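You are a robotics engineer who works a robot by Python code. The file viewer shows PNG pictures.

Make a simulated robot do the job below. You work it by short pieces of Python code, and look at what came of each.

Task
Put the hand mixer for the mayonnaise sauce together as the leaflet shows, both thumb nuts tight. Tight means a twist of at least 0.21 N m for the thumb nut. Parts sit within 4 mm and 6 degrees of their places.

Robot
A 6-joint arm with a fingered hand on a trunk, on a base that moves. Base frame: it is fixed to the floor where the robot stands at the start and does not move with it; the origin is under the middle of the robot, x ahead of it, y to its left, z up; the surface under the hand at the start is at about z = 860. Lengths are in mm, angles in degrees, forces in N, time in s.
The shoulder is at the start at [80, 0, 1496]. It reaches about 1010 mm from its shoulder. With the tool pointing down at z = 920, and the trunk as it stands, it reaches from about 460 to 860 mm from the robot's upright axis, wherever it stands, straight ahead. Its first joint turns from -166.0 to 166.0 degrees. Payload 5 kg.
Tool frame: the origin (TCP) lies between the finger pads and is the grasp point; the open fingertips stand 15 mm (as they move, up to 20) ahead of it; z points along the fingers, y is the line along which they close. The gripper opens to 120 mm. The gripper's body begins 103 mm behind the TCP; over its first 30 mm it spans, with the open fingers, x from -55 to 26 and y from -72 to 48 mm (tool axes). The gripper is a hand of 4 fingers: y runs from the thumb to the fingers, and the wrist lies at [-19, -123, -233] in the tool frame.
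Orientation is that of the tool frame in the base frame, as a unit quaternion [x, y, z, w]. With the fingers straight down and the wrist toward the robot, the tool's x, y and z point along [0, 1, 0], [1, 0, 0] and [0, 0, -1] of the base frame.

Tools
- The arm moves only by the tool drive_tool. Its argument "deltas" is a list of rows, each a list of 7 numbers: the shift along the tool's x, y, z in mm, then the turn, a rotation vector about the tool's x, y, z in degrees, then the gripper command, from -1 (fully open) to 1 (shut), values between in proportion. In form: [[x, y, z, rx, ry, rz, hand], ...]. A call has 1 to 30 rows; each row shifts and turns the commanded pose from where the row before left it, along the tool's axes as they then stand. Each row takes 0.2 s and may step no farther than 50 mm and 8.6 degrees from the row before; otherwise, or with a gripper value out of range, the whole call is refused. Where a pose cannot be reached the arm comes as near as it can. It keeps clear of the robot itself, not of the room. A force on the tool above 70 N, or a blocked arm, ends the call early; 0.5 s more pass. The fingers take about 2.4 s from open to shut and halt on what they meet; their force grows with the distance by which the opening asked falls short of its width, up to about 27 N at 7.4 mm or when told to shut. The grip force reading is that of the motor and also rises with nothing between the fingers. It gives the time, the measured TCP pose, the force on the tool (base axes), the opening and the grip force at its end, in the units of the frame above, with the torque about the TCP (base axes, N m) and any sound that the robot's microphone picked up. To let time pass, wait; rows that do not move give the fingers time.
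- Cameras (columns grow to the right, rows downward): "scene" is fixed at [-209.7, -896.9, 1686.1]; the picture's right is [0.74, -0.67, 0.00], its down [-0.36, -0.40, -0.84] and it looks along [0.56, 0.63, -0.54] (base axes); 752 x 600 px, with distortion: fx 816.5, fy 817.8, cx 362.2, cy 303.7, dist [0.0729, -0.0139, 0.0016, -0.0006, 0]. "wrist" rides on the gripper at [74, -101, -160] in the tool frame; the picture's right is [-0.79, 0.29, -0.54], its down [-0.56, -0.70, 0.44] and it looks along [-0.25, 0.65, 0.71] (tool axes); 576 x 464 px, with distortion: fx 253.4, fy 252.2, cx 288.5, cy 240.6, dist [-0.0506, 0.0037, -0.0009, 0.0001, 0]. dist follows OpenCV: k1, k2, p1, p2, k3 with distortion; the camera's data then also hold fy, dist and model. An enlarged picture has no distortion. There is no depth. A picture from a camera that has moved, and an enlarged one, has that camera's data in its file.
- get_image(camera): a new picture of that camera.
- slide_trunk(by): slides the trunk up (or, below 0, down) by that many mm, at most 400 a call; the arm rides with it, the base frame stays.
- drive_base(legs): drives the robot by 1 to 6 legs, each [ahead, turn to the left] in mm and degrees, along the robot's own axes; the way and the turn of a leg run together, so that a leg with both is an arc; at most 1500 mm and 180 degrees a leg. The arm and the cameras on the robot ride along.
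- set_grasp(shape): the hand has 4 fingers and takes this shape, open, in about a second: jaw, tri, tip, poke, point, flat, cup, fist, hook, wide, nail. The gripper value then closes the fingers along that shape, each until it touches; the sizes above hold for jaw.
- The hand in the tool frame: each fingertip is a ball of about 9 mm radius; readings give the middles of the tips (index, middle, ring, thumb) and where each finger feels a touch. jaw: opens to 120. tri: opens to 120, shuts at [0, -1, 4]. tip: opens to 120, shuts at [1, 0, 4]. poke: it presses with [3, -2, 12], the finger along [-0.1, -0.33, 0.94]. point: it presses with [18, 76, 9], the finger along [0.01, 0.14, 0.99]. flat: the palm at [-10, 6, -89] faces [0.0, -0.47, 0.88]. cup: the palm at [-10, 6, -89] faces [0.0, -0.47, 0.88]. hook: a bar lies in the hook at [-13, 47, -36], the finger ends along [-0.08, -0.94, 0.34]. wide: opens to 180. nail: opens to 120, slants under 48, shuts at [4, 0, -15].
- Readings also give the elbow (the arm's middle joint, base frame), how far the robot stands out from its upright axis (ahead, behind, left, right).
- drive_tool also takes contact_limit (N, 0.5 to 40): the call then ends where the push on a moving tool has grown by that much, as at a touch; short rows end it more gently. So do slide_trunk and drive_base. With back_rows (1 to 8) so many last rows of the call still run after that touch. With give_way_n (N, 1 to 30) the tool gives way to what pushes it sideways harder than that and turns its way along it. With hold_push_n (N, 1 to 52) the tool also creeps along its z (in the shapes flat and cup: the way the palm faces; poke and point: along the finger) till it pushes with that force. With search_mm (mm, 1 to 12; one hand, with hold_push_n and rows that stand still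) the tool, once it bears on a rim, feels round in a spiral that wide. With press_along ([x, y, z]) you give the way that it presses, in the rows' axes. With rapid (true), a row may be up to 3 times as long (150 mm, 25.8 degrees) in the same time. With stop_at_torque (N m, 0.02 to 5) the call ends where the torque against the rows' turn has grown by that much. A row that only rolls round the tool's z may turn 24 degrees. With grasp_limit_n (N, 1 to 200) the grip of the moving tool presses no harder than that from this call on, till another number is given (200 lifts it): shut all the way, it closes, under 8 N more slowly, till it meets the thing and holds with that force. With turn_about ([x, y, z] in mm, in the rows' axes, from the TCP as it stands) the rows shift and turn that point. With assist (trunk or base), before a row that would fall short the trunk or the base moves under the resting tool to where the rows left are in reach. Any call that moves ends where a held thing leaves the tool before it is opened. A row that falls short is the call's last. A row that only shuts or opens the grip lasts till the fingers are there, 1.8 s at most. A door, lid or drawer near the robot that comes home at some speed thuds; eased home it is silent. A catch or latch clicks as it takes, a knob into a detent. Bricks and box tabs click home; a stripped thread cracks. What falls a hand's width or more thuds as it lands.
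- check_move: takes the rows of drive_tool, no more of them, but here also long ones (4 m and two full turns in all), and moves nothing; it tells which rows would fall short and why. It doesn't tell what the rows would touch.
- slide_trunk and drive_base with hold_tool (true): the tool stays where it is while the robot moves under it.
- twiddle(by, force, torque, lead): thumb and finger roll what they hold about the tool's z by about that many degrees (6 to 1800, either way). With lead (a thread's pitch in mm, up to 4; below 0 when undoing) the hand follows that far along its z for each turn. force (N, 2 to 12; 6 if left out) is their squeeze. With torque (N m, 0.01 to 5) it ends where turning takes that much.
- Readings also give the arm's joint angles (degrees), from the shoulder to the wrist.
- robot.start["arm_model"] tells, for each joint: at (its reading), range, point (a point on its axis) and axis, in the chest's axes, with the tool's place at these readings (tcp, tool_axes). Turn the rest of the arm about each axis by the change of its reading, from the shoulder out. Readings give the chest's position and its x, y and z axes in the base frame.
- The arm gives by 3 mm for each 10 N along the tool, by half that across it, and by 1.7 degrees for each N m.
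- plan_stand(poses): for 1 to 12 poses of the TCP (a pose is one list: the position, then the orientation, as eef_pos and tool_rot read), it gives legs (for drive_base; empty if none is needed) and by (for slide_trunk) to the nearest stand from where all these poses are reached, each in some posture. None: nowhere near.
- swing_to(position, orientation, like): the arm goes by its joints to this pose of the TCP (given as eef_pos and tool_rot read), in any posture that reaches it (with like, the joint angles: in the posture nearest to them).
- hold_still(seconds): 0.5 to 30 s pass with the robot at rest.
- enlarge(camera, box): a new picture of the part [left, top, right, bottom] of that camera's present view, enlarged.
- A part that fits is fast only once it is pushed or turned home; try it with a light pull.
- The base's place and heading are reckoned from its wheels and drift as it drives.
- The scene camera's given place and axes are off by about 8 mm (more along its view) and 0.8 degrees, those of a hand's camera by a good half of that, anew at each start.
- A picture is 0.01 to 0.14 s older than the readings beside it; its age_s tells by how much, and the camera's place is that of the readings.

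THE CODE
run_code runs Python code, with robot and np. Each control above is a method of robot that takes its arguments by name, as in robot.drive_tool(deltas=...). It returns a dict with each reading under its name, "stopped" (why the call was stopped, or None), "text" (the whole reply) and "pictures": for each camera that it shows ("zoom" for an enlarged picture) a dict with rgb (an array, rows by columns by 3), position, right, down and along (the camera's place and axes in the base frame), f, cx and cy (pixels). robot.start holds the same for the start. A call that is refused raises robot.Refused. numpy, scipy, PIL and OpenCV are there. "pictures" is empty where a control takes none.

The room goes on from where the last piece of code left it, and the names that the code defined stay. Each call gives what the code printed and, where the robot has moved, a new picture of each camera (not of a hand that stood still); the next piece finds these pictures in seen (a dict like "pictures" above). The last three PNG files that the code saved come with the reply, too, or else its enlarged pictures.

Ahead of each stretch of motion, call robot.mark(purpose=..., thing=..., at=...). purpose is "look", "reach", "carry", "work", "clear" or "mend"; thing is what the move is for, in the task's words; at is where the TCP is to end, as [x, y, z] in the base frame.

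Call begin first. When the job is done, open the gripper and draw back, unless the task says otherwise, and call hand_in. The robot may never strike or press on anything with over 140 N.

Request:
begin()

```text
The code runs in /workdir/runs/start0.
clock: 0.0
eef_pos: [675.4, 232.3, 1156.4]
tool_rot: [0.707, 0.707, 0.0, 0.0]
contact_force: [0.1, 0.2, -0.2]
ft_torque: [0.01, 0.0, -0.01]
gripper_width: 119.4
grip_force: 0.1
shape: jaw
fingertips: [[8.4, 68.4, 3.5], [-14.2, 69.4, 4.7], [-35.5, 69.1, -0.6], [0.3, -69.6, 2.4]]
joint angles: [-24.2, 32.7, 0.0, 102.8, -14.5, -100.7, 17.0]
elbow: [310.3, 103.6, 1173.8]
trunk travel left (down, up): [-775.0, 65.0]
robot x, y, heading: [4.7, -0.3, 0.0]
stands out: [768.0, 296.0, 338.0, 338.0]
chest position: [0.2, 0.0, 1495.5]
chest axes: [[1.0, 0.0, -0.0001], [0.0, 1.0, -0.0001], [0.0001, 0.0001, 1.0]]
at 0 s; pictures: scene, wrist
```

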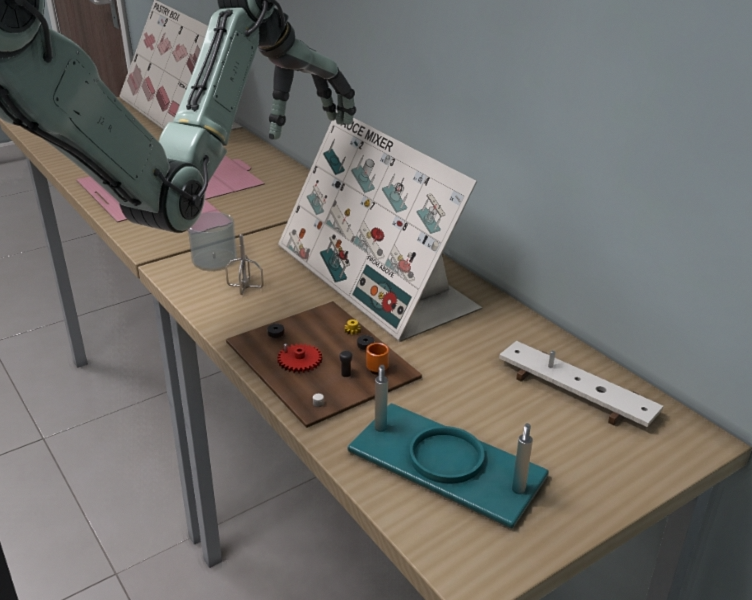

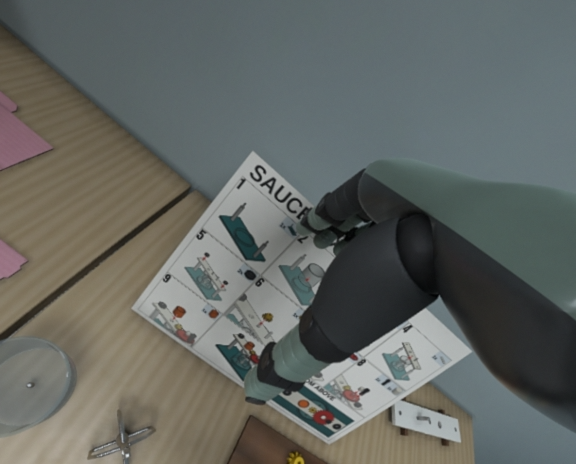

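```python
import numpy as np, json
from PIL import Image
print(robot.start.keys())
for k,v in robot.start.items():
    if k not in('pictures',): print(k, v)
def save(p,name,scale=1):
    im=Image.fromarray(p['rgb'])
    if scale!=1: im=im.resize((int(im.width*scale),int(im.height*scale)),Image.LANCZOS)
    im.save(name)
r=robot.enlarge(camera='scene',box=[270,110,490,345]); p=r['pictures']['zoom']; print(p['rgb'].shape,{k:v for k,v in p.items() if k!='rgb'}); save(p,'a.png')
r=robot.enlarge(camera='scene',box=[310,130,410,230]); save(r['pictures']['zoom'],'b.png')
r=robot.enlarge(camera='scene',box=[380,150,480,250]); save(r['pictures']['zoom'],'c.png')
```

```text
dict_keys(['stopped', 'text', 'clock', 'eef_pos', 'tool_rot', 'contact_force', 'ft_torque', 'gripper_width', 'grip_force', 'shape', 'fingertips', 'joint angles', 'elbow', 'trunk travel left (down, up)', 'robot x, y, heading', 'stands out', 'chest position', 'chest axes', 'pictures', 'arm_model'])
stopped None
text clock: 0.0
eef_pos: [675.4, 232.3, 1156.4]
tool_rot: [0.707, 0.707, 0.0, 0.0]
contact_force: [0.1, 0.2, -0.2]
ft_torque: [0.01, 0.0, -0.01]
gripper_width: 119.4
grip_force: 0.1
shape: jaw
fingertips: [[8.4, 68.4, 3.5], [-14.2, 69.4, 4.7], [-35.5, 69.1, -0.6], [0.3, -69.6, 2.4]]
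joint angles: [-24.2, 32.7, 0.0, 102.8, -14.5, -100.7, 17.0]
elbow: [310.3, 103.6, 1173.8]
trunk travel left (down, up): [-775.0, 65.0]
robot x, y, heading: [4.7, -0.3, 0.0]
stands out: [768.0, 296.0, 338.0, 338.0]
chest position: [0.2, 0.0, 1495.5]
chest axes: [[1.0, 0.0, -0.0001], [0.0, 1.0, -0.0001], [0.0001, 0.0001, 1.0]]
clock 0.0
eef_pos [675.4, 232.3, 1156.4]
tool_rot [0.707, 0.707, 0.0, 0.0]
contact_force [0.1, 0.2, -0.2]
ft_torque [0.01, 0.0, -0.01]
gripper_width 119.4
grip_force 0.1
shape jaw
fingertips [[8.4, 68.4, 3.5], [-14.2, 69.4, 4.7], [-35.5, 69.1, -0.6], [0.3, -69.6, 2.4]]
joint angles [-24.2, 32.7, 0.0, 102.8, -14.5, -100.7, 17.0]
elbow [310.3, 103.6, 1173.8]
trunk travel left (down, up) [-775.0, 65.0]
robot x, y, heading [4.7, -0.3, 0.0]
stands out [768.0, 296.0, 338.0, 338.0]
chest position [0.2, 0.0, 1495.5]
chest axes [[1.0, 0.0, -0.0001], [0.0, 1.0, -0.0001], [0.0001, 0.0001, 1.0]]
arm_model {'at': [-24.19, 32.73, 0.0, 102.77, -14.52, -100.66, 16.99], 'range': [[-164.0, 164.0], [-66.0, 124.0], [0.0, 0.0], [2.0, 147.0], [-164.0, 164.0], [-115.0, 115.0], [-172.0, 172.0]], 'point': [[79.8, -0.1, 105.1], [79.9, -0.1, 0.1], [140.1, 27.0, -102.7], [310.4, 103.5, -321.4], [405.1, 146.0, -270.9], [552.8, 212.4, -106.1], [595.0, 212.4, -162.0]], 'axis': [[0.0001, 0.0001, -1.0], [0.4098, -0.9122, 0.0], [0.0, 0.0, 0.0], [0.4098, -0.9122, 0.0], [0.6392, 0.2871, 0.7134], [0.2335, -0.9564, 0.1757], [0.6018, 0.0002, -0.7986]], 'slides': [False, False, False, False, False, False, False], 'tcp': [675.8, 231.9, -339.0], 'tool_axes': [[-0.0001, 1.0, 0.0002], [1.0, 0.0001, 0.0], [0.0, 0.0002, -1.0]]}
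(599, 752, 3) {'position': array([-209.7, -896.9, 1686.1]), 'right': array([ 0.7442, -0.6679,  0.    ]), 'down': array([-0.3573, -0.3981, -0.8449]), 'along': array([ 0.5643,  0.6288, -0.535 ]), 'f': 2090.1, 'cx': 330.4, 'cy': 493.6, 'age_s': 0.037}
at 0 s; pictures: a.png, b.png, c.png
```

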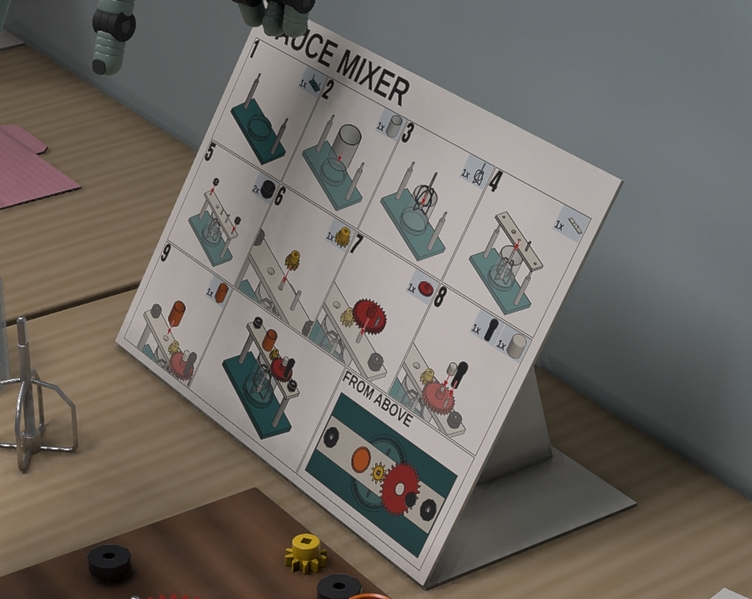

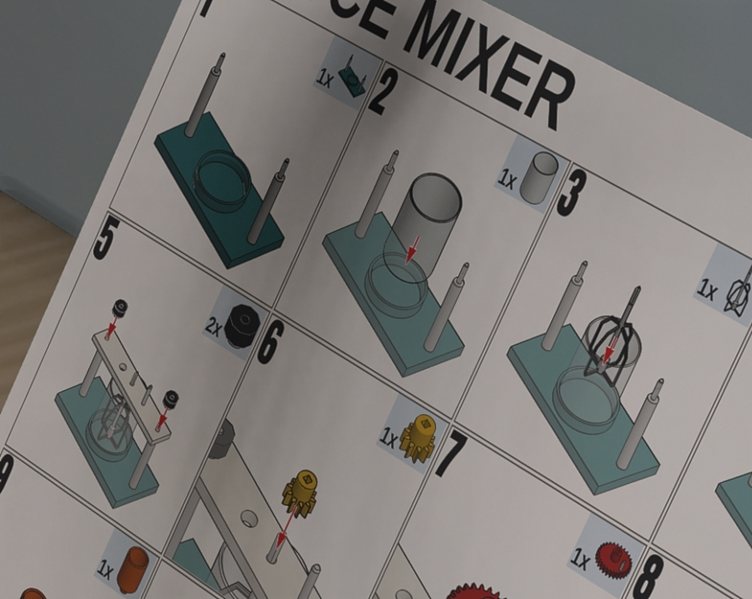

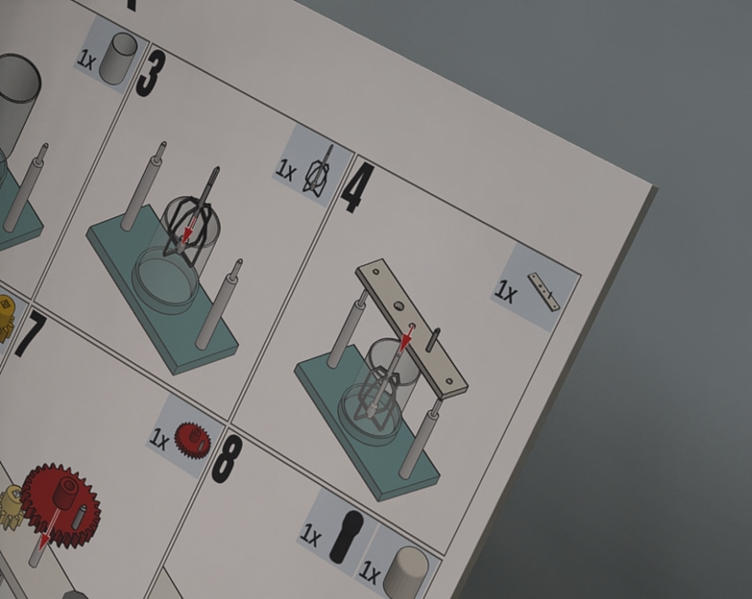

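```python
def Z(box,name,cam='scene'):
    r=robot.enlarge(camera=cam,box=box); p=r['pictures']['zoom']; save(p,name); return p
Z([275,190,375,290],'a.png');Z([345,205,445,305],'b.png');Z([335,245,425,335],'c.png')
```

```text
at 0 s; pictures: a.png, b.png, c.png
```

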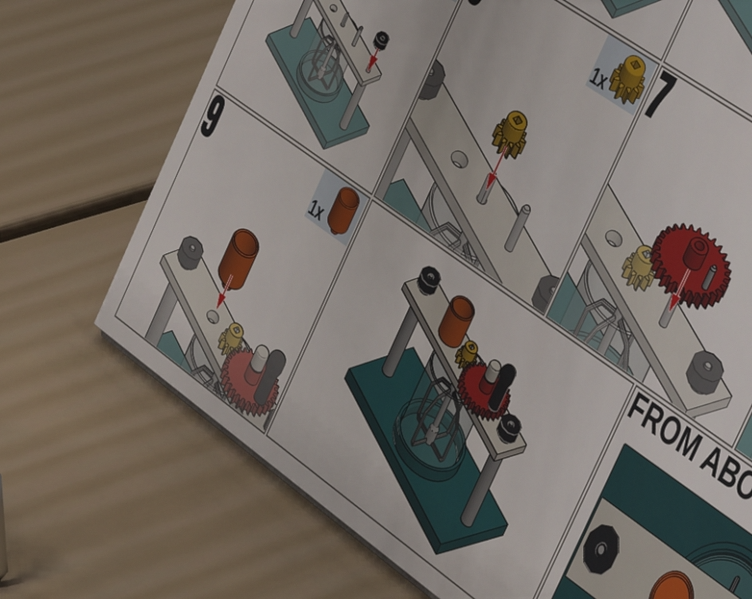

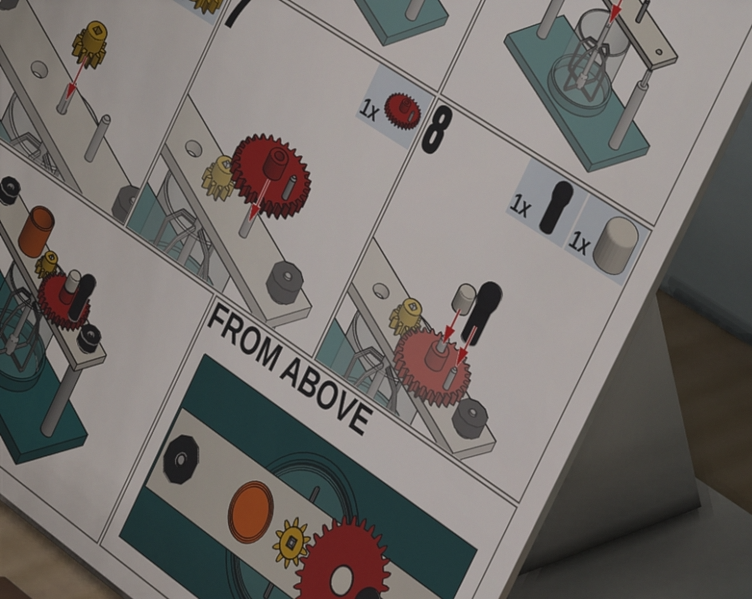

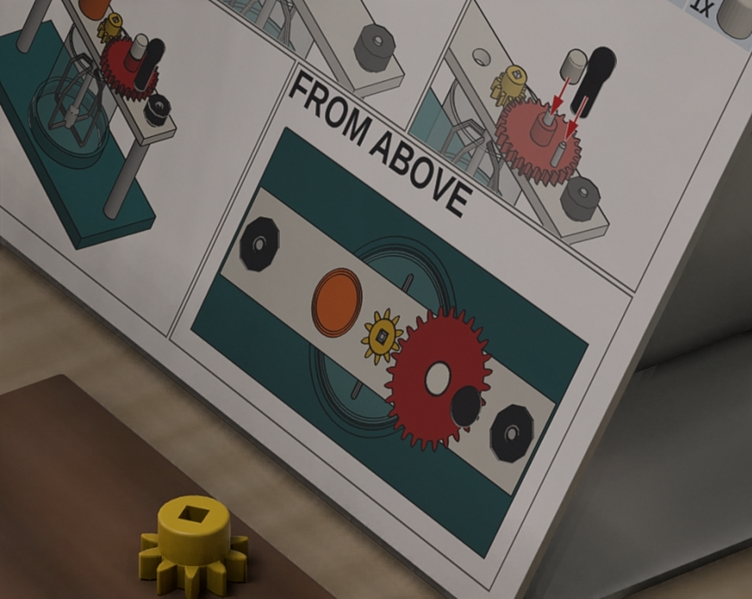

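```python
Z([250,300,410,425],'a.png');Z([175,195,295,305],'b.png');Z([485,325,675,445],'c.png')
```

```text
at 0 s; pictures: a.png, b.png, c.png
```

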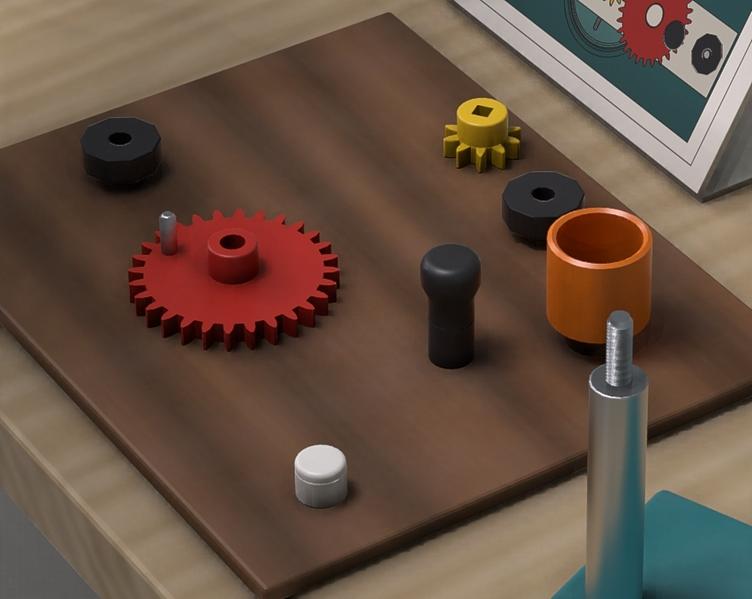

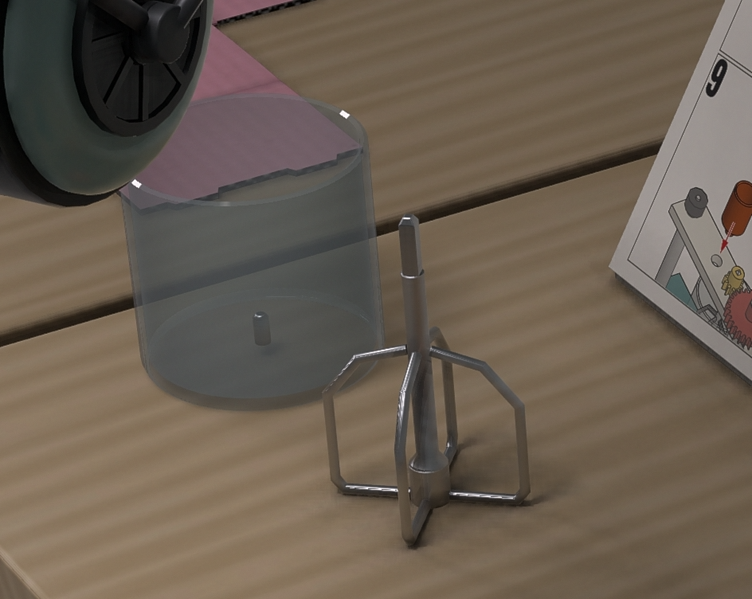

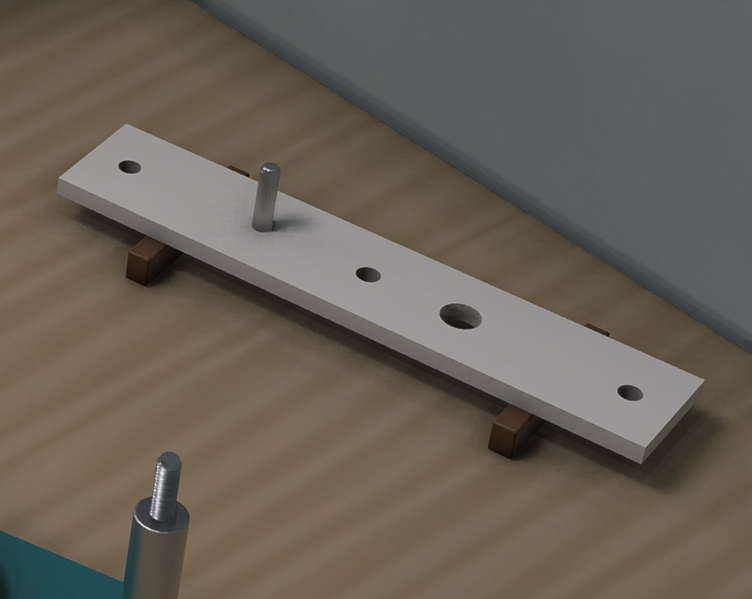

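```python
S0={}
S0['base']=Z([340,355,560,535],'a.png');S0['gear']=Z([260,315,340,380],'b.png');S0['pin']=Z([325,312,405,385],'c.png')
for k,p in S0.items(): print(k,p['f'],p['cx'],p['cy'])
print({k:v for k,v in robot.start['pictures']['scene'].items() if k!='rgb'})
print({k:v for k,v in robot.start['pictures']['wrist'].items() if k!='rgb'})
```

```text
base 2740.9 82.6 -170.9
gear 7541.8 949.9 -104.1
pin 6723.7 352.6 -68.5
{'position': array([-209.7, -896.9, 1686.1]), 'right': array([ 0.7442, -0.6679,  0.    ]), 'down': array([-0.3573, -0.3981, -0.8449]), 'along': array([ 0.5643,  0.6288, -0.535 ]), 'f': 816.5, 'cx': 362.2, 'cy': 303.7, 'fy': 817.8, 'dist': array([ 0.0729, -0.0139,  0.0016, -0.0006,  0.    ]), 'model': 'radial', 'age_s': 0.037}
{'position': array([ 576. ,  304.4, 1317.3]), 'right': array([ 0.2897, -0.7889,  0.5419]), 'down': array([-0.7001, -0.5607, -0.442 ]), 'along': array([ 0.6526, -0.2513, -0.7149]), 'f': 253.4, 'cx': 288.5, 'cy': 240.6, 'fy': 252.2, 'dist': array([-0.0506,  0.0037, -0.0009,  0.0001,  0.    ]), 'model': 'radial', 'age_s': 0.046}
at 0 s; pictures: a.png, b.png, c.png
```

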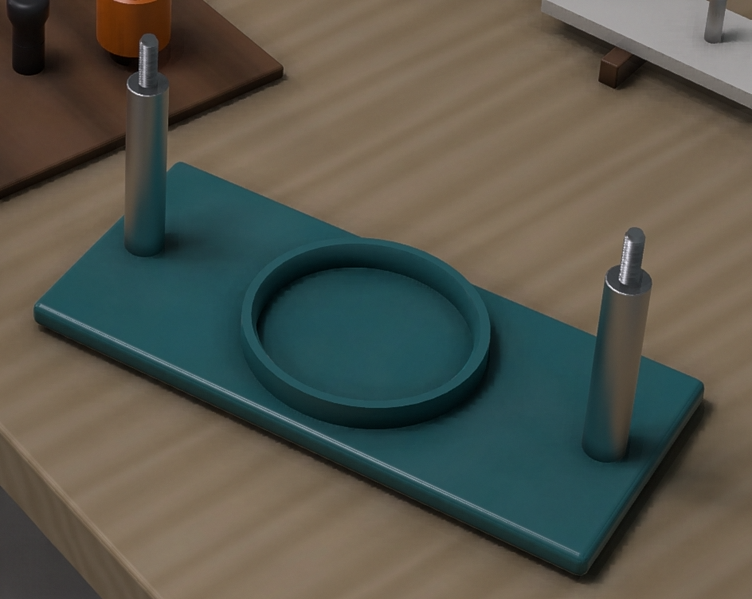

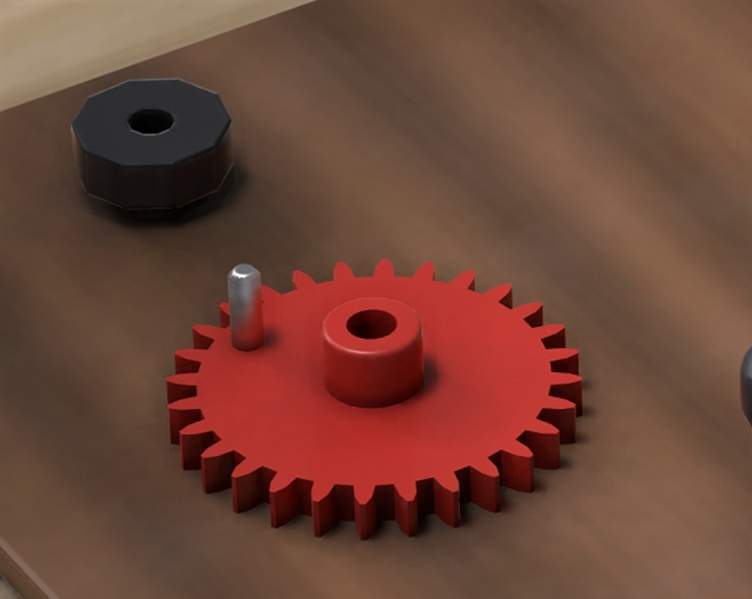

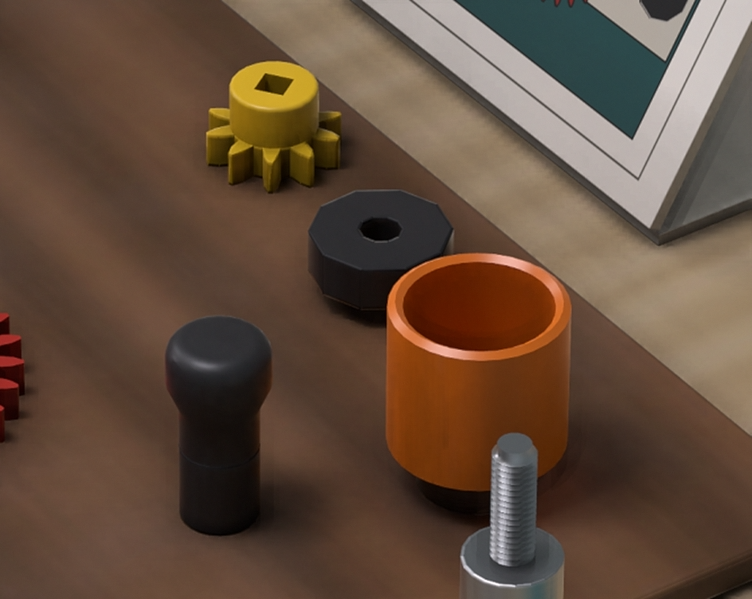

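```python
import cv2
from scipy.spatial.transform import Rotation as Rot
from scipy.optimize import least_squares
np.set_printoptions(precision=2,suppress=True,linewidth=160)
def ray(p,u,v):
    if 'dist' in p and p.get('dist') is not None:
        K=np.array([[p['f'],0,p['cx']],[0,p.get('fy',p['f']),p['cy']],[0,0,1.]])
        x,y=cv2.undistortPoints(np.array([[[u,v]]],float),K,np.array(p['dist']))[0,0]
    else: x,y=(u-p['cx'])/p['f'],(v-p['cy'])/p['f']
    return np.array(p['right'])*x+np.array(p['down'])*y+np.array(p['along'])
def atz(p,u,v,z):
    d=ray(p,u,v); o=np.array(p['position']); return o+d*(z-o[2])/d[2]
def height(p,u,v,xy):
    d=ray(p,u,v); o=np.array(p['position']); t=np.dot(np.array(xy[:2])-o[:2],d[:2])/np.dot(d[:2],d[:2]); return o+t*d
sc=robot.start['pictures']['scene']
for n,(u,v) in dict(tabcorner=(139,267),tabFarR=(751,446),tabnear=(437,598),beaker=(214,257),beater=(245,286),nut1=(276,334),gear=(300,359),cap=(319,402),knob=(346,373),pinion=(353,329),nut2=(366,346),funnel=(377,369),leafL=(279,245),leafR=(401,340),matA=(227,342),matB=(332,302),matC=(422,377),matD=(307,426)).items(): print(n,atz(sc,u,v,860))
p=S0['base']
for n,(u,v) in dict(c1=(35,318),c2=(583,573),c3=(703,398),post1=(145,244),post2=(606,448),ring=(366,334)).items(): print(n,atz(p,u,v,860),atz(p,u,v,872))
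a=atz(p,145,244,872); print(height(p,148,83,a),height(p,149,38,a))
a=atz(p,606,448,872); print(height(p,629,279,a),height(p,634,234,a))
S0['bk']=Z([175,195,295,305],'b.png');S0['br']=Z([485,325,675,445],'c.png')
p=S0['bk']
a=atz(p,263,355,860);print('beaker',a,atz(p,141,355,860),atz(p,385,345,860),height(p,243,148,a),height(p,261,314,a))
a=atz(p,430,499,860);print('beater',a,height(p,408,218,a),height(p,413,273,a),height(p,419,352,a),atz(p,335,492,860),atz(p,529,503,860),atz(p,411,546,860))
p=S0['br']
for n,(u,v) in dict(h1=(129,167),pin=(263,226),hc=(368,274),hf=(461,315),h2=(630,393),k1=(58,179),k2=(126,124),k3=(704,380),k4=(645,447)).items(): print(n,atz(p,u,v,880))
```

```text
tabcorner [418.4  479.07 860.  ]
tabFarR [ 826.34 -595.13  860.  ]
tabnear [ 289.18 -475.26  860.  ]
beaker [553.84 413.76 860.  ]
beater [534.35 275.18 860.  ]
nut1 [479.79 101.71 860.  ]
gear [464.99  13.87 860.  ]
cap [416.19 -96.83 860.  ]
knob [497.6  -68.33 860.  ]
pinion [592.45  21.77 860.  ]
nut2 [574.44 -33.07 860.  ]
funnel [543.54 -94.75 860.  ]
leafL [685.68 366.18 860.  ]
leafR [632.73 -60.8  860.  ]
matA [401.09 139.31 860.  ]
matB [623.03 116.79 860.  ]
matC [ 584.13 -160.52  860.  ]
matD [ 366.24 -128.96  860.  ]
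c1 [ 377.78 -210.93  860.  ] [ 369.25 -220.9   872.  ]
c2 [ 442.26 -465.84  860.  ] [ 432.79 -472.1   872.  ]
c3 [ 556.18 -437.56  860.  ] [ 545.06 -444.23  872.  ]
post1 [ 447.24 -207.34  860.  ] [ 437.7  -217.35  872.  ]
post2 [ 502.52 -428.67  860.  ] [ 492.18 -435.47  872.  ]
ring [ 478.59 -315.09  860.  ] [ 468.6  -323.54  872.  ]
[ 437.84 -217.48  962.71] [ 437.92 -217.57  986.8 ]
[ 492.   -435.21  963.28] [ 491.73 -434.79  986.18]
beaker [546.95 401.87 860.  ] [512.62 432.69 860.  ] [585.71 377.49 860.  ] [547.85 401.35 947.05] [547.76 401.4  877.55]
beater [533.12 272.87 860.  ] [534.02 272.3  973.04] [534.05 272.28 951.57] [533.75 272.47 920.2 ] [510.54 299.66 860.  ] [557.88 246.94 860.  ] [509.66 250.95 860.  ]
h1 [ 734.38 -235.78  880.  ]
pin [ 742.7  -298.96  880.  ]
hc [ 747.96 -346.96  880.  ]
hf [ 753.26 -387.32  880.  ]
h2 [ 760.6  -458.42  880.  ]
k1 [ 705.46 -221.4   880.  ]
k2 [ 758.29 -214.77  880.  ]
k3 [ 788.69 -473.15  880.  ]
k4 [ 736.96 -479.54  880.  ]
at 0 s; pictures: b.png, c.png
```

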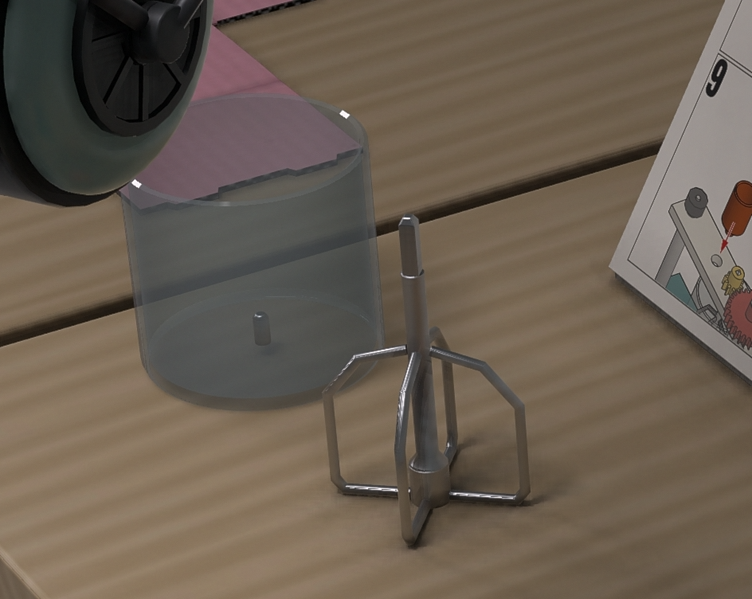

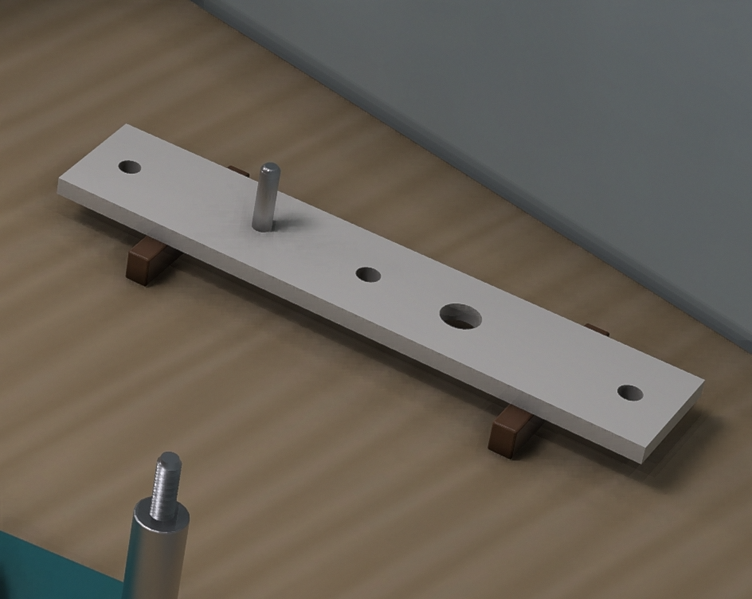

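```python
W0={}
W0['a']=Z([0,320,180,464],'a.png','wrist');W0['b']=Z([370,380,476,464],'b.png','wrist');W0['c']=Z([200,330,370,464],'c.png','wrist')
for k,p in W0.items(): print(k,{k:v for k,v in p.items() if k!='rgb'},p['rgb'].shape)
import os; print(os.listdir('.'))
```

```text
a {'position': array([ 576. ,  304.4, 1317.3]), 'right': array([ 0.29, -0.79,  0.54]), 'down': array([-0.7 , -0.56, -0.44]), 'along': array([ 0.65, -0.25, -0.71]), 'f': 680.2, 'cx': 870.7, 'cy': -217.6, 'age_s': 0.046} (461, 576, 3)
b {'position': array([ 576. ,  304.4, 1317.3]), 'right': array([ 0.29, -0.79,  0.54]), 'down': array([-0.7 , -0.56, -0.44]), 'along': array([ 0.65, -0.25, -0.71]), 'f': 1183.2, 'cx': -377.6, 'cy': -669.1, 'age_s': 0.046} (461, 576, 3)
c {'position': array([ 576. ,  304.4, 1317.3]), 'right': array([ 0.29, -0.79,  0.54]), 'down': array([-0.7 , -0.56, -0.44]), 'along': array([ 0.65, -0.25, -0.71]), 'f': 801.1, 'cx': 299.9, 'cy': -286.0, 'age_s': 0.046} (461, 576, 3)
['now.json', '.link', '.new', 'a.png', '.mark', 'c.png', '.shown', 'printed.txt', 'pics', 'b.png']
at 0 s; pictures: a.png, b.png, c.png
```

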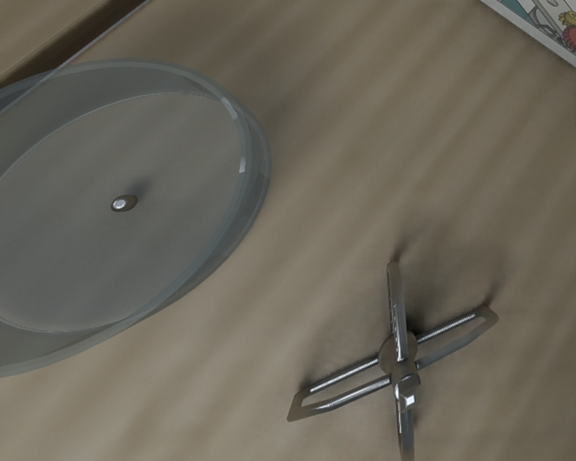

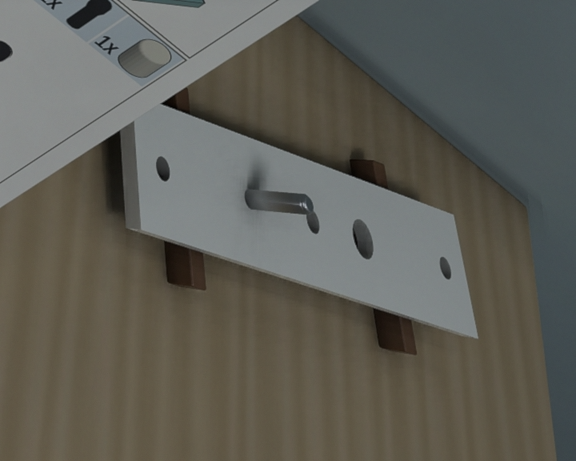

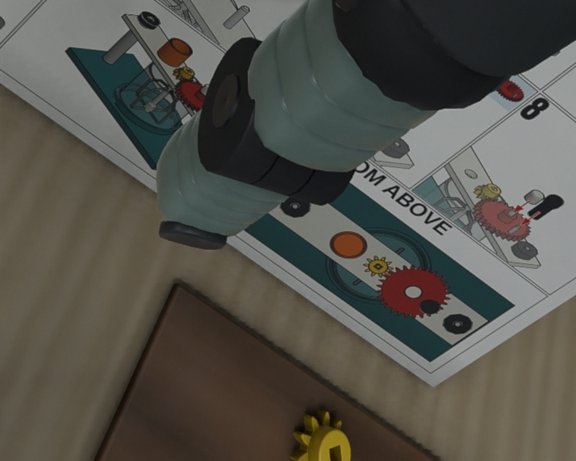

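```python
from PIL import ImageDraw
CAL={'scene':np.zeros(6),'wrist':np.zeros(6)}
def nomR(p):
    M=np.array([p['right'],p['down'],p['along']],float).T
    U,_,Vt=np.linalg.svd(M); return U@Vt
def camof(p): return p.get('cam') or ('scene' if abs(p['position'][2]-1686.1)<1 else 'wrist')
def pose(p,cal=None):
    c=(cal or CAL)[camof(p)]; R=nomR(p)
    return np.array(p['position'])+R@c[:3], R@Rot.from_rotvec(np.radians(c[3:])).as_matrix()
def normxy(p,u,v):
    if p.get('dist') is not None:
        K=np.array([[p['f'],0,p['cx']],[0,p.get('fy',p['f']),p['cy']],[0,0,1.]])
        return cv2.undistortPointsIter(np.array([[[u,v]]],float),K,np.array(p['dist']),None,None,(3,50,1e-9))[0,0]
    return np.array([(u-p['cx'])/p['f'],(v-p['cy'])/p['f']])
def ray(p,u,v):
    o,R=pose(p); x,y=normxy(p,u,v); d=R@np.array([x,y,1]); return o,d/np.linalg.norm(d)
def atz(p,u,v,z):
    o,d=ray(p,u,v); return o+d*(z-o[2])/d[2]
def height(p,u,v,xy):
    o,d=ray(p,u,v); t=np.dot(np.array(xy[:2])-o[:2],d[:2])/np.dot(d[:2],d[:2]); return o+t*d
def proj(p,P,cal=None):
    o,R=pose(p,cal); q=(np.atleast_2d(P)-o)@R; x=q[:,0]/q[:,2]; y=q[:,1]/q[:,2]
    if p.get('dist') is not None:
        k1,k2,p1,p2,k3=p['dist']; r2=x*x+y*y; g=1+k1*r2+k2*r2*r2
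        x,y=x*g+2*p1*x*y+p2*(r2+2*x*x), y*g+p1*(r2+2*y*y)+2*p2*x*y
    out=np.c_[x*p['f']+p['cx'],y*p.get('fy',p['f'])+p['cy']]
    return out[0] if np.ndim(P)==1 else out
def tri(*obs):
    A=np.zeros((3,3));b=np.zeros(3);rs=[]
    for p,u,v in obs:
        o,d=ray(p,u,v);M=np.eye(3)-np.outer(d,d);A+=M;b+=M@o;rs.append((o,M))
    P=np.linalg.solve(A,b); return P,[round(float(np.linalg.norm(M@(P-o))),2) for o,M in rs]
SZ={'scene':(752,600),'wrist':(576,464)}
def zat(cam,u,v,zoom=6,name=None):
    W,H=SZ[cam]; w=W/zoom/2;h=H/zoom/2
    u=min(max(u,w),W-w); v=min(max(v,h),H-h)
    p=robot.enlarge(camera=cam,box=[int(round(u-w)),int(round(v-h)),int(round(u+w)),int(round(v+h))])['pictures']['zoom']; p['cam']=cam
    if name: save(p,name)
    return p
def full(cam):
    p=robot.get_image(camera=cam)['pictures'][cam]; p['cam']=cam; return p
def tiles(items,name,half=40,scale=3,cols=4):
    # items: (label,pic,(u,v)); tile centre cross = (u,v); ticks every 10 px of the picture
    n=len(items);rows=(n+cols-1)//cols;T=2*half*scale
    im=Image.new('RGB',(cols*T,rows*T))
    for i,(lab,p,(u,v)) in enumerate(items):
        M=np.array([[1/scale,0,u-half+0.0],[0,1/scale,v-half+0.0]])
        t=cv2.warpAffine(p['rgb'],M,(T,T),flags=cv2.INTER_CUBIC|cv2.WARP_INVERSE_MAP)
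        g=np.percentile(t,99.5); t=np.clip((t/max(g,30))**0.8*245,0,255).astype(np.uint8)
        t=Image.fromarray(t);d=ImageDraw.Draw(t);c=half*scale
        for s in(-1,1):
            d.line([c+s*5,c,c+s*14,c],fill=(0,255,0));d.line([c,c+s*5,c,c+s*14],fill=(0,255,0))
        d.point([c,c],fill=(255,0,0))
        d.rectangle([0,0,T-1,T-1],outline=(255,255,255));d.text((4,3),f"{lab} ({u:.0f},{v:.0f})",fill=(255,255,0))
        im.paste(t,((i%cols)*T,(i//cols)*T))
    im.save(name)
scF=full('scene'); wrF=full('wrist')
LM_s=dict(tabL=(139,266),tabR=(751,446),leafBL=(279,244),leafBR=(401,340),leafTR=(476,180),matA=(227,342),matB=(332,302),matC=(422,377),matD=(307,426),pinkA=(263,183),stand=(482,309),pinkB=(78,180))
ZS={}
items=[]
for k,(u,v) in LM_s.items():
    p=zat('scene',u,v); ZS[k]=p; o,d=ray(scF,u,v); items.append((k,p,tuple(np.round(proj(p,o+1000*d)))))
tiles(items,'a.png')
LM_w=dict(leafBL=(132,308),leafBR=(328,444),leafTR=(472,351),leafTL=(252,151),matB=(248,416),pinkA=(53,148),tabR=(473,415),tabFL=(191,190))
ZW={};items2=[]
for k,(u,v) in LM_w.items():
    p=zat('wrist',u,v); ZW[k]=p; o,d=ray(wrF,u,v); items2.append((k,p,tuple(np.round(proj(p,o+1000*d)))))
tiles(items2,'b.png')
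```

```text
at 0 s; pictures: a.png, b.png
```

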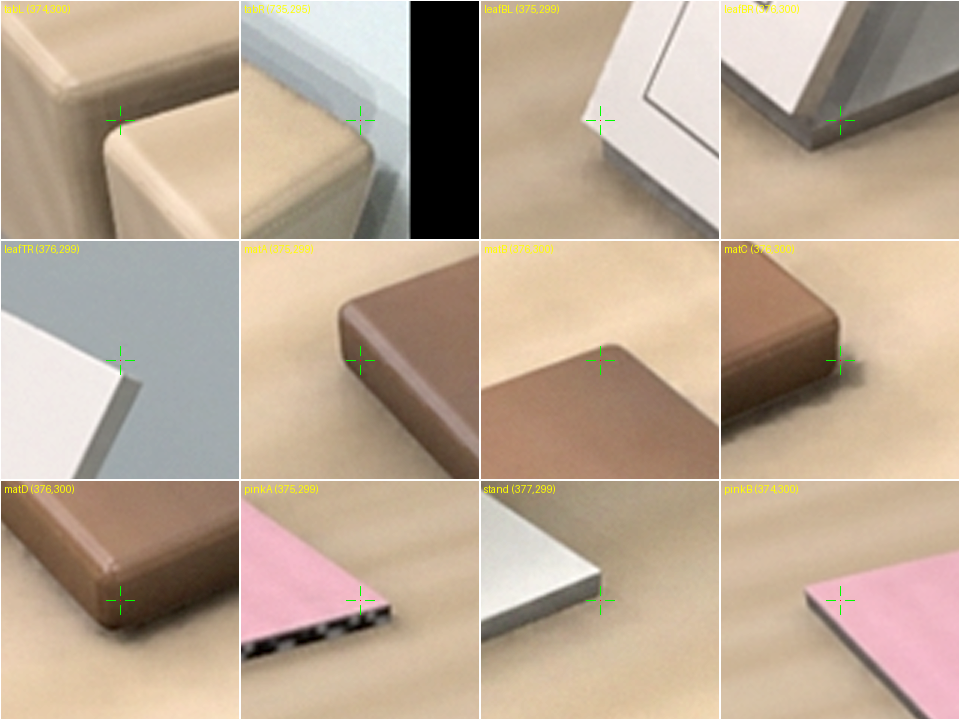

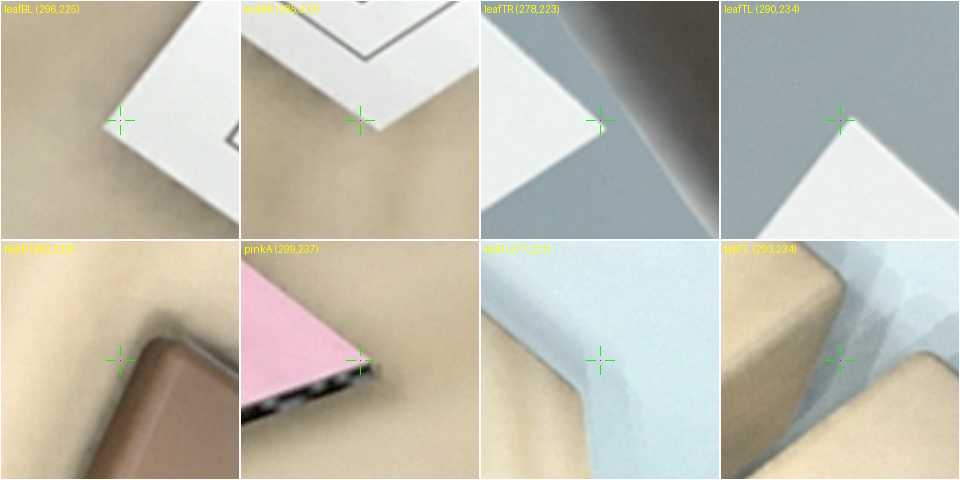

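```python
OBS=[]
def meta(p): return {k:v for k,v in p.items() if k!='rgb'}
def add(name,p,u,v,s=1.0): OBS.append((name,meta(p),float(u),float(v),s))
def pick(items,picks,half=40,scale=3,cols=4,s=0.7,store=True):
    T=2*half*scale;out={}
    for name,(X,Y) in picks.items():
        i=int(Y//T)*cols+int(X//T); lab,p,(u,v)=items[i]
        uu=u-half+(X%T)/scale; vv=v-half+(Y%T)/scale; out[name]=(p,uu,vv)
        if store: add(name,p,uu,vv,s)
    return out
pick(items,dict(leafBL=(581,121),leafBR=(796,115),leafTR=(123,374),pinkA=(391,605),stand=(600,573),pinkB=(806,591)))
pick(items2,dict(leafBL=(103,127),leafBR=(380,130),leafTR=(607,129),leafTL=(851,116),pinkA=(374,362)))
for k,uv in dict(h1=(129,167),hc=(368,274),hf=(461,315),h2=(630,393),k1=(58,179),k3=(704,380),k4=(645,447),k2=(126,124)).items(): add(k,S0['br'],*uv,1.0)
for k,uv in dict(h1=(163,168),hc=(313,222),hf=(363,239),h2=(446,268),k1=(139,229),k3=(454,215),k4=(478,337)).items(): add(k,W0['b'],*uv,1.0)
add('bkpin',S0['bk'],261,314,1.5);add('bkpin',W0['a'],119,204,1.5)
add('beatop',S0['bk'],408,217,1.5);add('beatop',W0['a'],410,399,1.5)
PRI=[]  # extra constraints: functions of the point dict
def BA(verbose=True):
    global PT
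    names=sorted({o[0] for o in OBS if sum(1 for q in OBS if q[0]==o[0])>=2})
    init=[tri(*[(o[1],o[2],o[3]) for o in OBS if o[0]==n])[0] for n in names]
    obs=[o for o in OBS if o[0] in names]
    views=sorted({tuple(np.round(o[1]['position'],1)) for o in obs if camof(o[1])=='wrist'})
    pre=[(names.index(o[0]),camof(o[1]),np.array(o[1]['position'],float),nomR(o[1]),normxy(o[1],o[2],o[3]),o[1]['f']/o[4],views.index(tuple(np.round(o[1]['position'],1))) if camof(o[1])=='wrist' else -1) for o in obs]
    nv=len(views)
    def res(x):
        cal={'scene':x[:6],'wrist':x[6:12]};V=x[12:12+6*nv].reshape(-1,6);P=x[12+6*nv:].reshape(-1,3);r=[]
        Rd={k:Rot.from_rotvec(np.radians(c[3:])).as_matrix() for k,c in cal.items()}
        Rv=Rot.from_rotvec(np.radians(V[:,3:])).as_matrix()
        for i,cam,o,R,xy,w,vi in pre:
            q=(P[i]-o)@R-cal[cam][:3]
            if vi>=0: q=(q-V[vi,:3])@Rv[vi]
            q=q@Rd[cam]; r+=list((q[:2]/q[2]-xy)*w)
        r+=list(x[:6]/[6,6,10,.6,.6,.6])+list(x[6:12]/[3.5,3.5,6,.35,.35,.35])+list((V/[.15,.15,.15,.03,.03,.03]).ravel())
        D=dict(zip(names,P))
        for f in PRI: r+=list(np.atleast_1d(f(D,cal)))
        return np.array(r)
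    s=least_squares(res,np.r_[CAL['scene'],CAL['wrist'],np.zeros(6*nv),np.ravel(init)],loss='soft_l1',f_scale=2,x_scale='jac')
    CAL['scene']=s.x[:6].copy();CAL['wrist']=s.x[6:12].copy();PT=dict(zip(names,s.x[12+6*nv:].reshape(-1,3)))
    sd=np.sqrt(np.diag(np.linalg.inv(s.jac.T@s.jac)))
    print('scene',CAL['scene'],sd[:6]);print('wrist',CAL['wrist'],sd[6:12]); print('views',s.x[12:12+6*nv].reshape(-1,6))
    if verbose:
        rr=s.fun[:2*len(obs)].reshape(-1,2)
        for j,n in enumerate(names): print(n,PT[n],sd[12+6*nv+3*j:15+6*nv+3*j],[round(float(np.linalg.norm(rr[i])),1) for i,o in enumerate(obs) if o[0]==n])
PRI.append(lambda D,c:[(D['leafBL'][2]-D['leafBR'][2])/0.3]+[(D[k][2]-D['hc'][2])/0.3 for k in('h1','h2','hf','k1','k3','k4')])
BA()
AM=robot.start['arm_model']
def FK(q,chest=np.array([0.2,0,1495.5])):
    T=np.eye(4);pts=[]
    for i in range(7):
        a=np.array(AM['axis'][i]);pt=np.array(AM['point'][i]);pts.append(T[:3,:3]@pt+T[:3,3]+chest)
        if np.linalg.norm(a)<.5: continue
        R=Rot.from_rotvec(a/np.linalg.norm(a)*np.radians(q[i]-AM['at'][i])).as_matrix();M=np.eye(4);M[:3,:3]=R;M[:3,3]=pt-R@pt;T=T@M
    return T[:3,:3]@np.array(AM['tcp'])+T[:3,3]+chest,T[:3,:3]@np.array(AM['tool_axes']).T,np.array(pts)
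def Rdown(yaw=0): return Rot.from_euler('z',yaw,degrees=True).as_matrix()@np.array([[0,1,0],[1,0,0],[0,0,-1.]])
def IK(P,R,q0=None,chest=np.array([0.2,0,1495.5])):
    q0=np.array(AM['at'] if q0 is None else q0,float);idx=[0,1,3,4,5,6];rg=np.array(AM['range'])[idx]
    def f(x):
        q=np.zeros(7);q[idx]=x;p,r,_=FK(q,chest);return np.r_[p-P,Rot.from_matrix(r@R.T).as_rotvec()*300]
    s=least_squares(f,np.clip(q0[idx],rg[:,0]+.01,rg[:,1]-.01),bounds=(rg[:,0],rg[:,1]));q=np.zeros(7);q[idx]=s.x
    return q,round(float(np.linalg.norm(s.fun)),1)
for n,P in dict(beaker=(547,402,925),beater=(533,273,960),ring=(468,-323,940),bridge=(748,-347,876),post1=(438,-217,985),post2=(492,-435,985),cap=(416,-97,875),gear=(465,14,882),nut1=(480,102,875),pinion=(592,22,878),hi=(468,-323,1080)).items():
    for yaw in(-60,-30,0,15,45,90):
        q,e=IK(np.array(P),Rdown(yaw));print(n,yaw,np.round(q),e,np.round(FK(q)[2][3]))
```

```text
scene [ 2.22 -1.18 -0.02 -0.19  0.24 -0.11] [5.23 4.61 9.34 0.15 0.2  0.22]
wrist [-0.66  0.45 -0.87 -0.14 -0.22  0.24] [3.39 3.38 5.03 0.28 0.17 0.2 ]
views [[-0.  0. -0. -0. -0.  0.]]
beatop [532.63 254.75 975.83] [4.52 3.5  4.82] [0.2, 0.2]
bkpin [545.93 382.03 880.54] [4.89 3.91 5.27] [0.8, 0.5]
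h1 [ 731.38 -248.53  884.78] [4.86 4.57 5.46] [0.4, 0.6]
h2 [ 758.16 -468.79  884.73] [5.13 5.63 5.5 ] [0.2, 0.3]
hc [ 744.64 -358.66  884.73] [4.97 5.07 5.48] [0.7, 0.4]
hf [ 749.86 -398.65  884.85] [5.03 5.27 5.48] [0.8, 0.6]
k1 [ 703.1  -233.59  884.48] [4.78 4.46 5.44] [0.8, 0.7]
k3 [ 786.19 -483.42  884.7 ] [5.23 5.75 5.51] [0.2, 0.2]
k4 [ 734.88 -489.6   884.68] [5.1  5.7  5.49] [0.4, 0.3]
leafBL [678.   343.27 868.76] [5.11 3.91 5.4 ] [0.5, 0.3]
leafBR [623.16 -76.17 868.73] [4.63 3.81 5.36] [0.1, 0.2]
leafTR [ 773.29  -95.52 1130.07] [4.51 4.12 4.61] [0.1, 0.1]
pinkA [844.   615.9  865.72] [6.86 6.11 6.2 ] [0.2, 0.1]
beaker -60 [ -52.   41.    0.   47.  -35. -101.  109.] 0.0 [ 261.  232. 1212.]
beaker -30 [-52.  28.   0.  69. -37. -91.  79.] 0.0 [ 220.  178. 1155.]
beaker 0 [-48.  20.   0.  82. -27. -77.  48.] 0.0 [ 196.  129. 1126.]
beaker 15 [-45.  17.   0.  86. -18. -71.  31.] 0.0 [ 192.  112. 1119.]
beaker 45 [-37.  17.   0.  86.   5. -67.  -8.] 0.0 [ 204.   95. 1118.]
beaker 90 [-30.  27.   0.  71.  32. -79. -61.] 0.0 [ 270.  109. 1150.]
beater -60 [ -45.   22.    0.   84.  -39. -112.   91.] 0.0 [ 215.  133. 1133.]
beater -30 [-43.  13.   0.  97. -36. -97.  64.] 0.0 [ 176.   90. 1108.]
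beater 0 [-38.   7.   0. 106. -22. -83.  34.] 0.0 [ 150.   54. 1096.]
beater 15 [-33.   6.   0. 108. -11. -78.  17.] 0.0 [ 145.   43. 1094.]
beater 45 [-24.   7.   0. 106.  12. -78. -19.] 0.0 [ 161.   37. 1096.]
beater 90 [-18.  18.   0.  91.  35. -95. -65.] 0.0 [ 234.   49. 1120.]
ring -60 [ 36.   2.   0. 109. -15. -76.  23.] 0.0 [ 122.  -31. 1090.]
ring -30 [ 46.   3.   0. 108.  10. -75. -15.] 0.0 [ 120.  -41. 1091.]
ring 0 [ 52.   9.   0. 100.  29. -85. -49.] 0.0 [ 141.  -78. 1099.]
ring 15 [ 54.  13.   0.  95.  34. -92. -63.] 0.0 [ 156. -103. 1107.]
ring 45 [  53.   22.    0.   81.   38. -106.  -89.] 0.0 [ 192. -151. 1132.]
ring 90 [  47.   39.    0.   50.   27. -115. -131.] 26.3 [ 272. -209. 1201.]
bridge -60 [ 23.  49.   0.  22. -31. -44.  55.] 0.0 [ 386. -130. 1257.]
bridge -30 [ 29.  43.   0.  33.  -1. -39.   2.] 0.0 [ 350. -148. 1226.]
bridge 0 [ 34.  54.   0.  12.  33. -37. -55.] 9.6 [ 372. -196. 1287.]
bridge 15 [ 35.  54.   0.  12.  39. -45. -73.] 27.6 [ 369. -204. 1291.]
bridge 45 [ 36.  56.   0.  12.  40. -60. -98.] 69.4 [ 370. -213. 1301.]
bridge 90 [  34.   59.    0.   12.   30.  -78. -131.] 126.9 [ 385. -206. 1317.]
post1 -60 [ 23.  -7.   0. 126. -21. -88.  32.] 0.0 [  69.    5. 1087.]
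post1 -30 [ 35.  -8.   0. 127.   3. -82.  -5.] 0.0 [  64.   11. 1087.]
post1 0 [ 45.  -3.   0. 122.  25. -91. -38.] 0.0 [  92.  -12. 1087.]
post1 15 [ 48.   1.   0. 118.  33. -98. -52.] 0.0 [ 111.  -34. 1089.]
post1 45 [  48.    9.    0.  107.   41. -113.  -76.] 0.0 [ 150.  -79. 1100.]
post1 90 [  40.   16.    0.   89.   35. -115. -114.] 90.9 [ 193.  -96. 1114.]
post2 -60 [ 45.  16.   0.  98.  -9. -78.  14.] 0.0 [ 185. -106. 1115.]
post2 -30 [ 53.  18.   0.  95.  14. -79. -21.] 0.0 [ 178. -129. 1120.]
post2 0 [ 58.  25.   0.  85.  31. -88. -53.] 0.0 [ 190. -173. 1142.]
post2 15 [ 58.  29.   0.  77.  35. -93. -67.] 0.0 [ 202. -198. 1159.]
post2 45 [  58.   40.    0.   58.   37. -104.  -95.] 0.0 [ 236. -247. 1209.]
post2 90 [  52.   63.    0.   12.   22. -104. -142.] 5.2 [ 313. -301. 1346.]
cap -60 [  0. -17.   0. 116. -32. -80.  60.] 0.0 [  -4.   -0. 1095.]
cap -30 [ 13. -22.   0. 119. -11. -62.  19.] 0.0 [ -33.   27. 1104.]
cap 0 [ 29. -19.   0. 117.  18. -66. -31.] 0.0 [  -7.   47. 1099.]
cap 15 [ 34. -16.   0. 115.  28. -74. -50.] 0.0 [  18.   41. 1094.]
cap 45 [ 37.  -7.   0. 107.  37. -93. -78.] 0.0 [  70.    8. 1087.]
cap 90 [  32.    5.    0.   93.   35. -115. -111.] 4.1 [ 144.  -39. 1094.]
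gear -60 [-20.  -8.   0. 109. -36. -93.  75.] 0.0 [  66.   -5. 1087.]
gear -30 [-12. -15.   0. 115. -25. -73.  44.] 0.0 [  15.  -14. 1092.]
gear 0 [  1. -17.   0. 117.   1. -63.  -1.] 0.0 [   1.    2. 1094.]
gear 15 [  8. -15.   0. 115.  15. -66. -24.] 0.0 [  13.    9. 1092.]
gear 45 [ 16.  -8.   0. 109.  32. -82. -60.] 0.0 [  63.    5. 1087.]
gear 90 [  15.    5.    0.   95.   37. -107.  -96.] 0.0 [ 155.  -20. 1094.]
nut1 -60 [-32.  -0.   0. 100. -37. -99.  85.] 0.0 [ 111.   19. 1088.]
nut1 -30 [-27.  -9.   0. 108. -31. -80.  57.] 0.0 [  60.  -10. 1087.]
nut1 0 [-17. -13.   0. 112. -11. -64.  18.] 0.0 [  30.  -15. 1090.]
nut1 15 [-10. -13.   0. 112.   3. -63.  -5.] 0.0 [  30.   -9. 1090.]
nut1 45 [ -0.  -7.   0. 107.  26. -74. -46.] 0.0 [  65.   -0. 1087.]
nut1 90 [  3.   6.   0.  93.  37. -99. -87.] 0.0 [ 158.   -4. 1094.]
pinion -60 [-15.  10.   0.  88. -36. -88.  73.] 0.0 [ 184.   28. 1101.]
pinion -30 [-10.   3.   0.  97. -24. -71.  42.] 0.0 [ 139.   10. 1091.]
pinion 0 [ -0.   1.   0.  99.  -0. -63.   0.] 0.0 [ 128.    0. 1089.]
pinion 15 [  4.   3.   0.  97.  13. -65. -21.] 0.0 [ 138.   -4. 1091.]
pinion 45 [ 10.   9.   0.  89.  30. -77. -56.] 0.0 [ 182.  -18. 1100.]
pinion 90 [ 11.  24.   0.  68.  37. -98. -98.] 0.0 [ 277.  -37. 1139.]
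hi -60 [  36.   11.    0.  124.  -14. -100.   17.] 0.0 [ 172.  -67. 1103.]
hi -30 [ 46.  11.   0. 123.   9. -98. -11.] 0.0 [ 163.  -85. 1104.]
hi 0 [  52.   17.    0.  115.   29. -105.  -38.] 0.0 [ 174. -121. 1116.]
hi 15 [  54.   20.    0.  109.   37. -110.  -50.] 0.0 [ 184. -142. 1127.]
hi 45 [  53.   26.    0.   96.   44. -115.  -75.] 34.2 [ 207. -170. 1146.]
hi 90 [  47.   71.    0.    2.   25. -112. -137.] 88.9 [ 350. -293. 1402.]
at 0 s; pictures: none, as the robot has not moved
```

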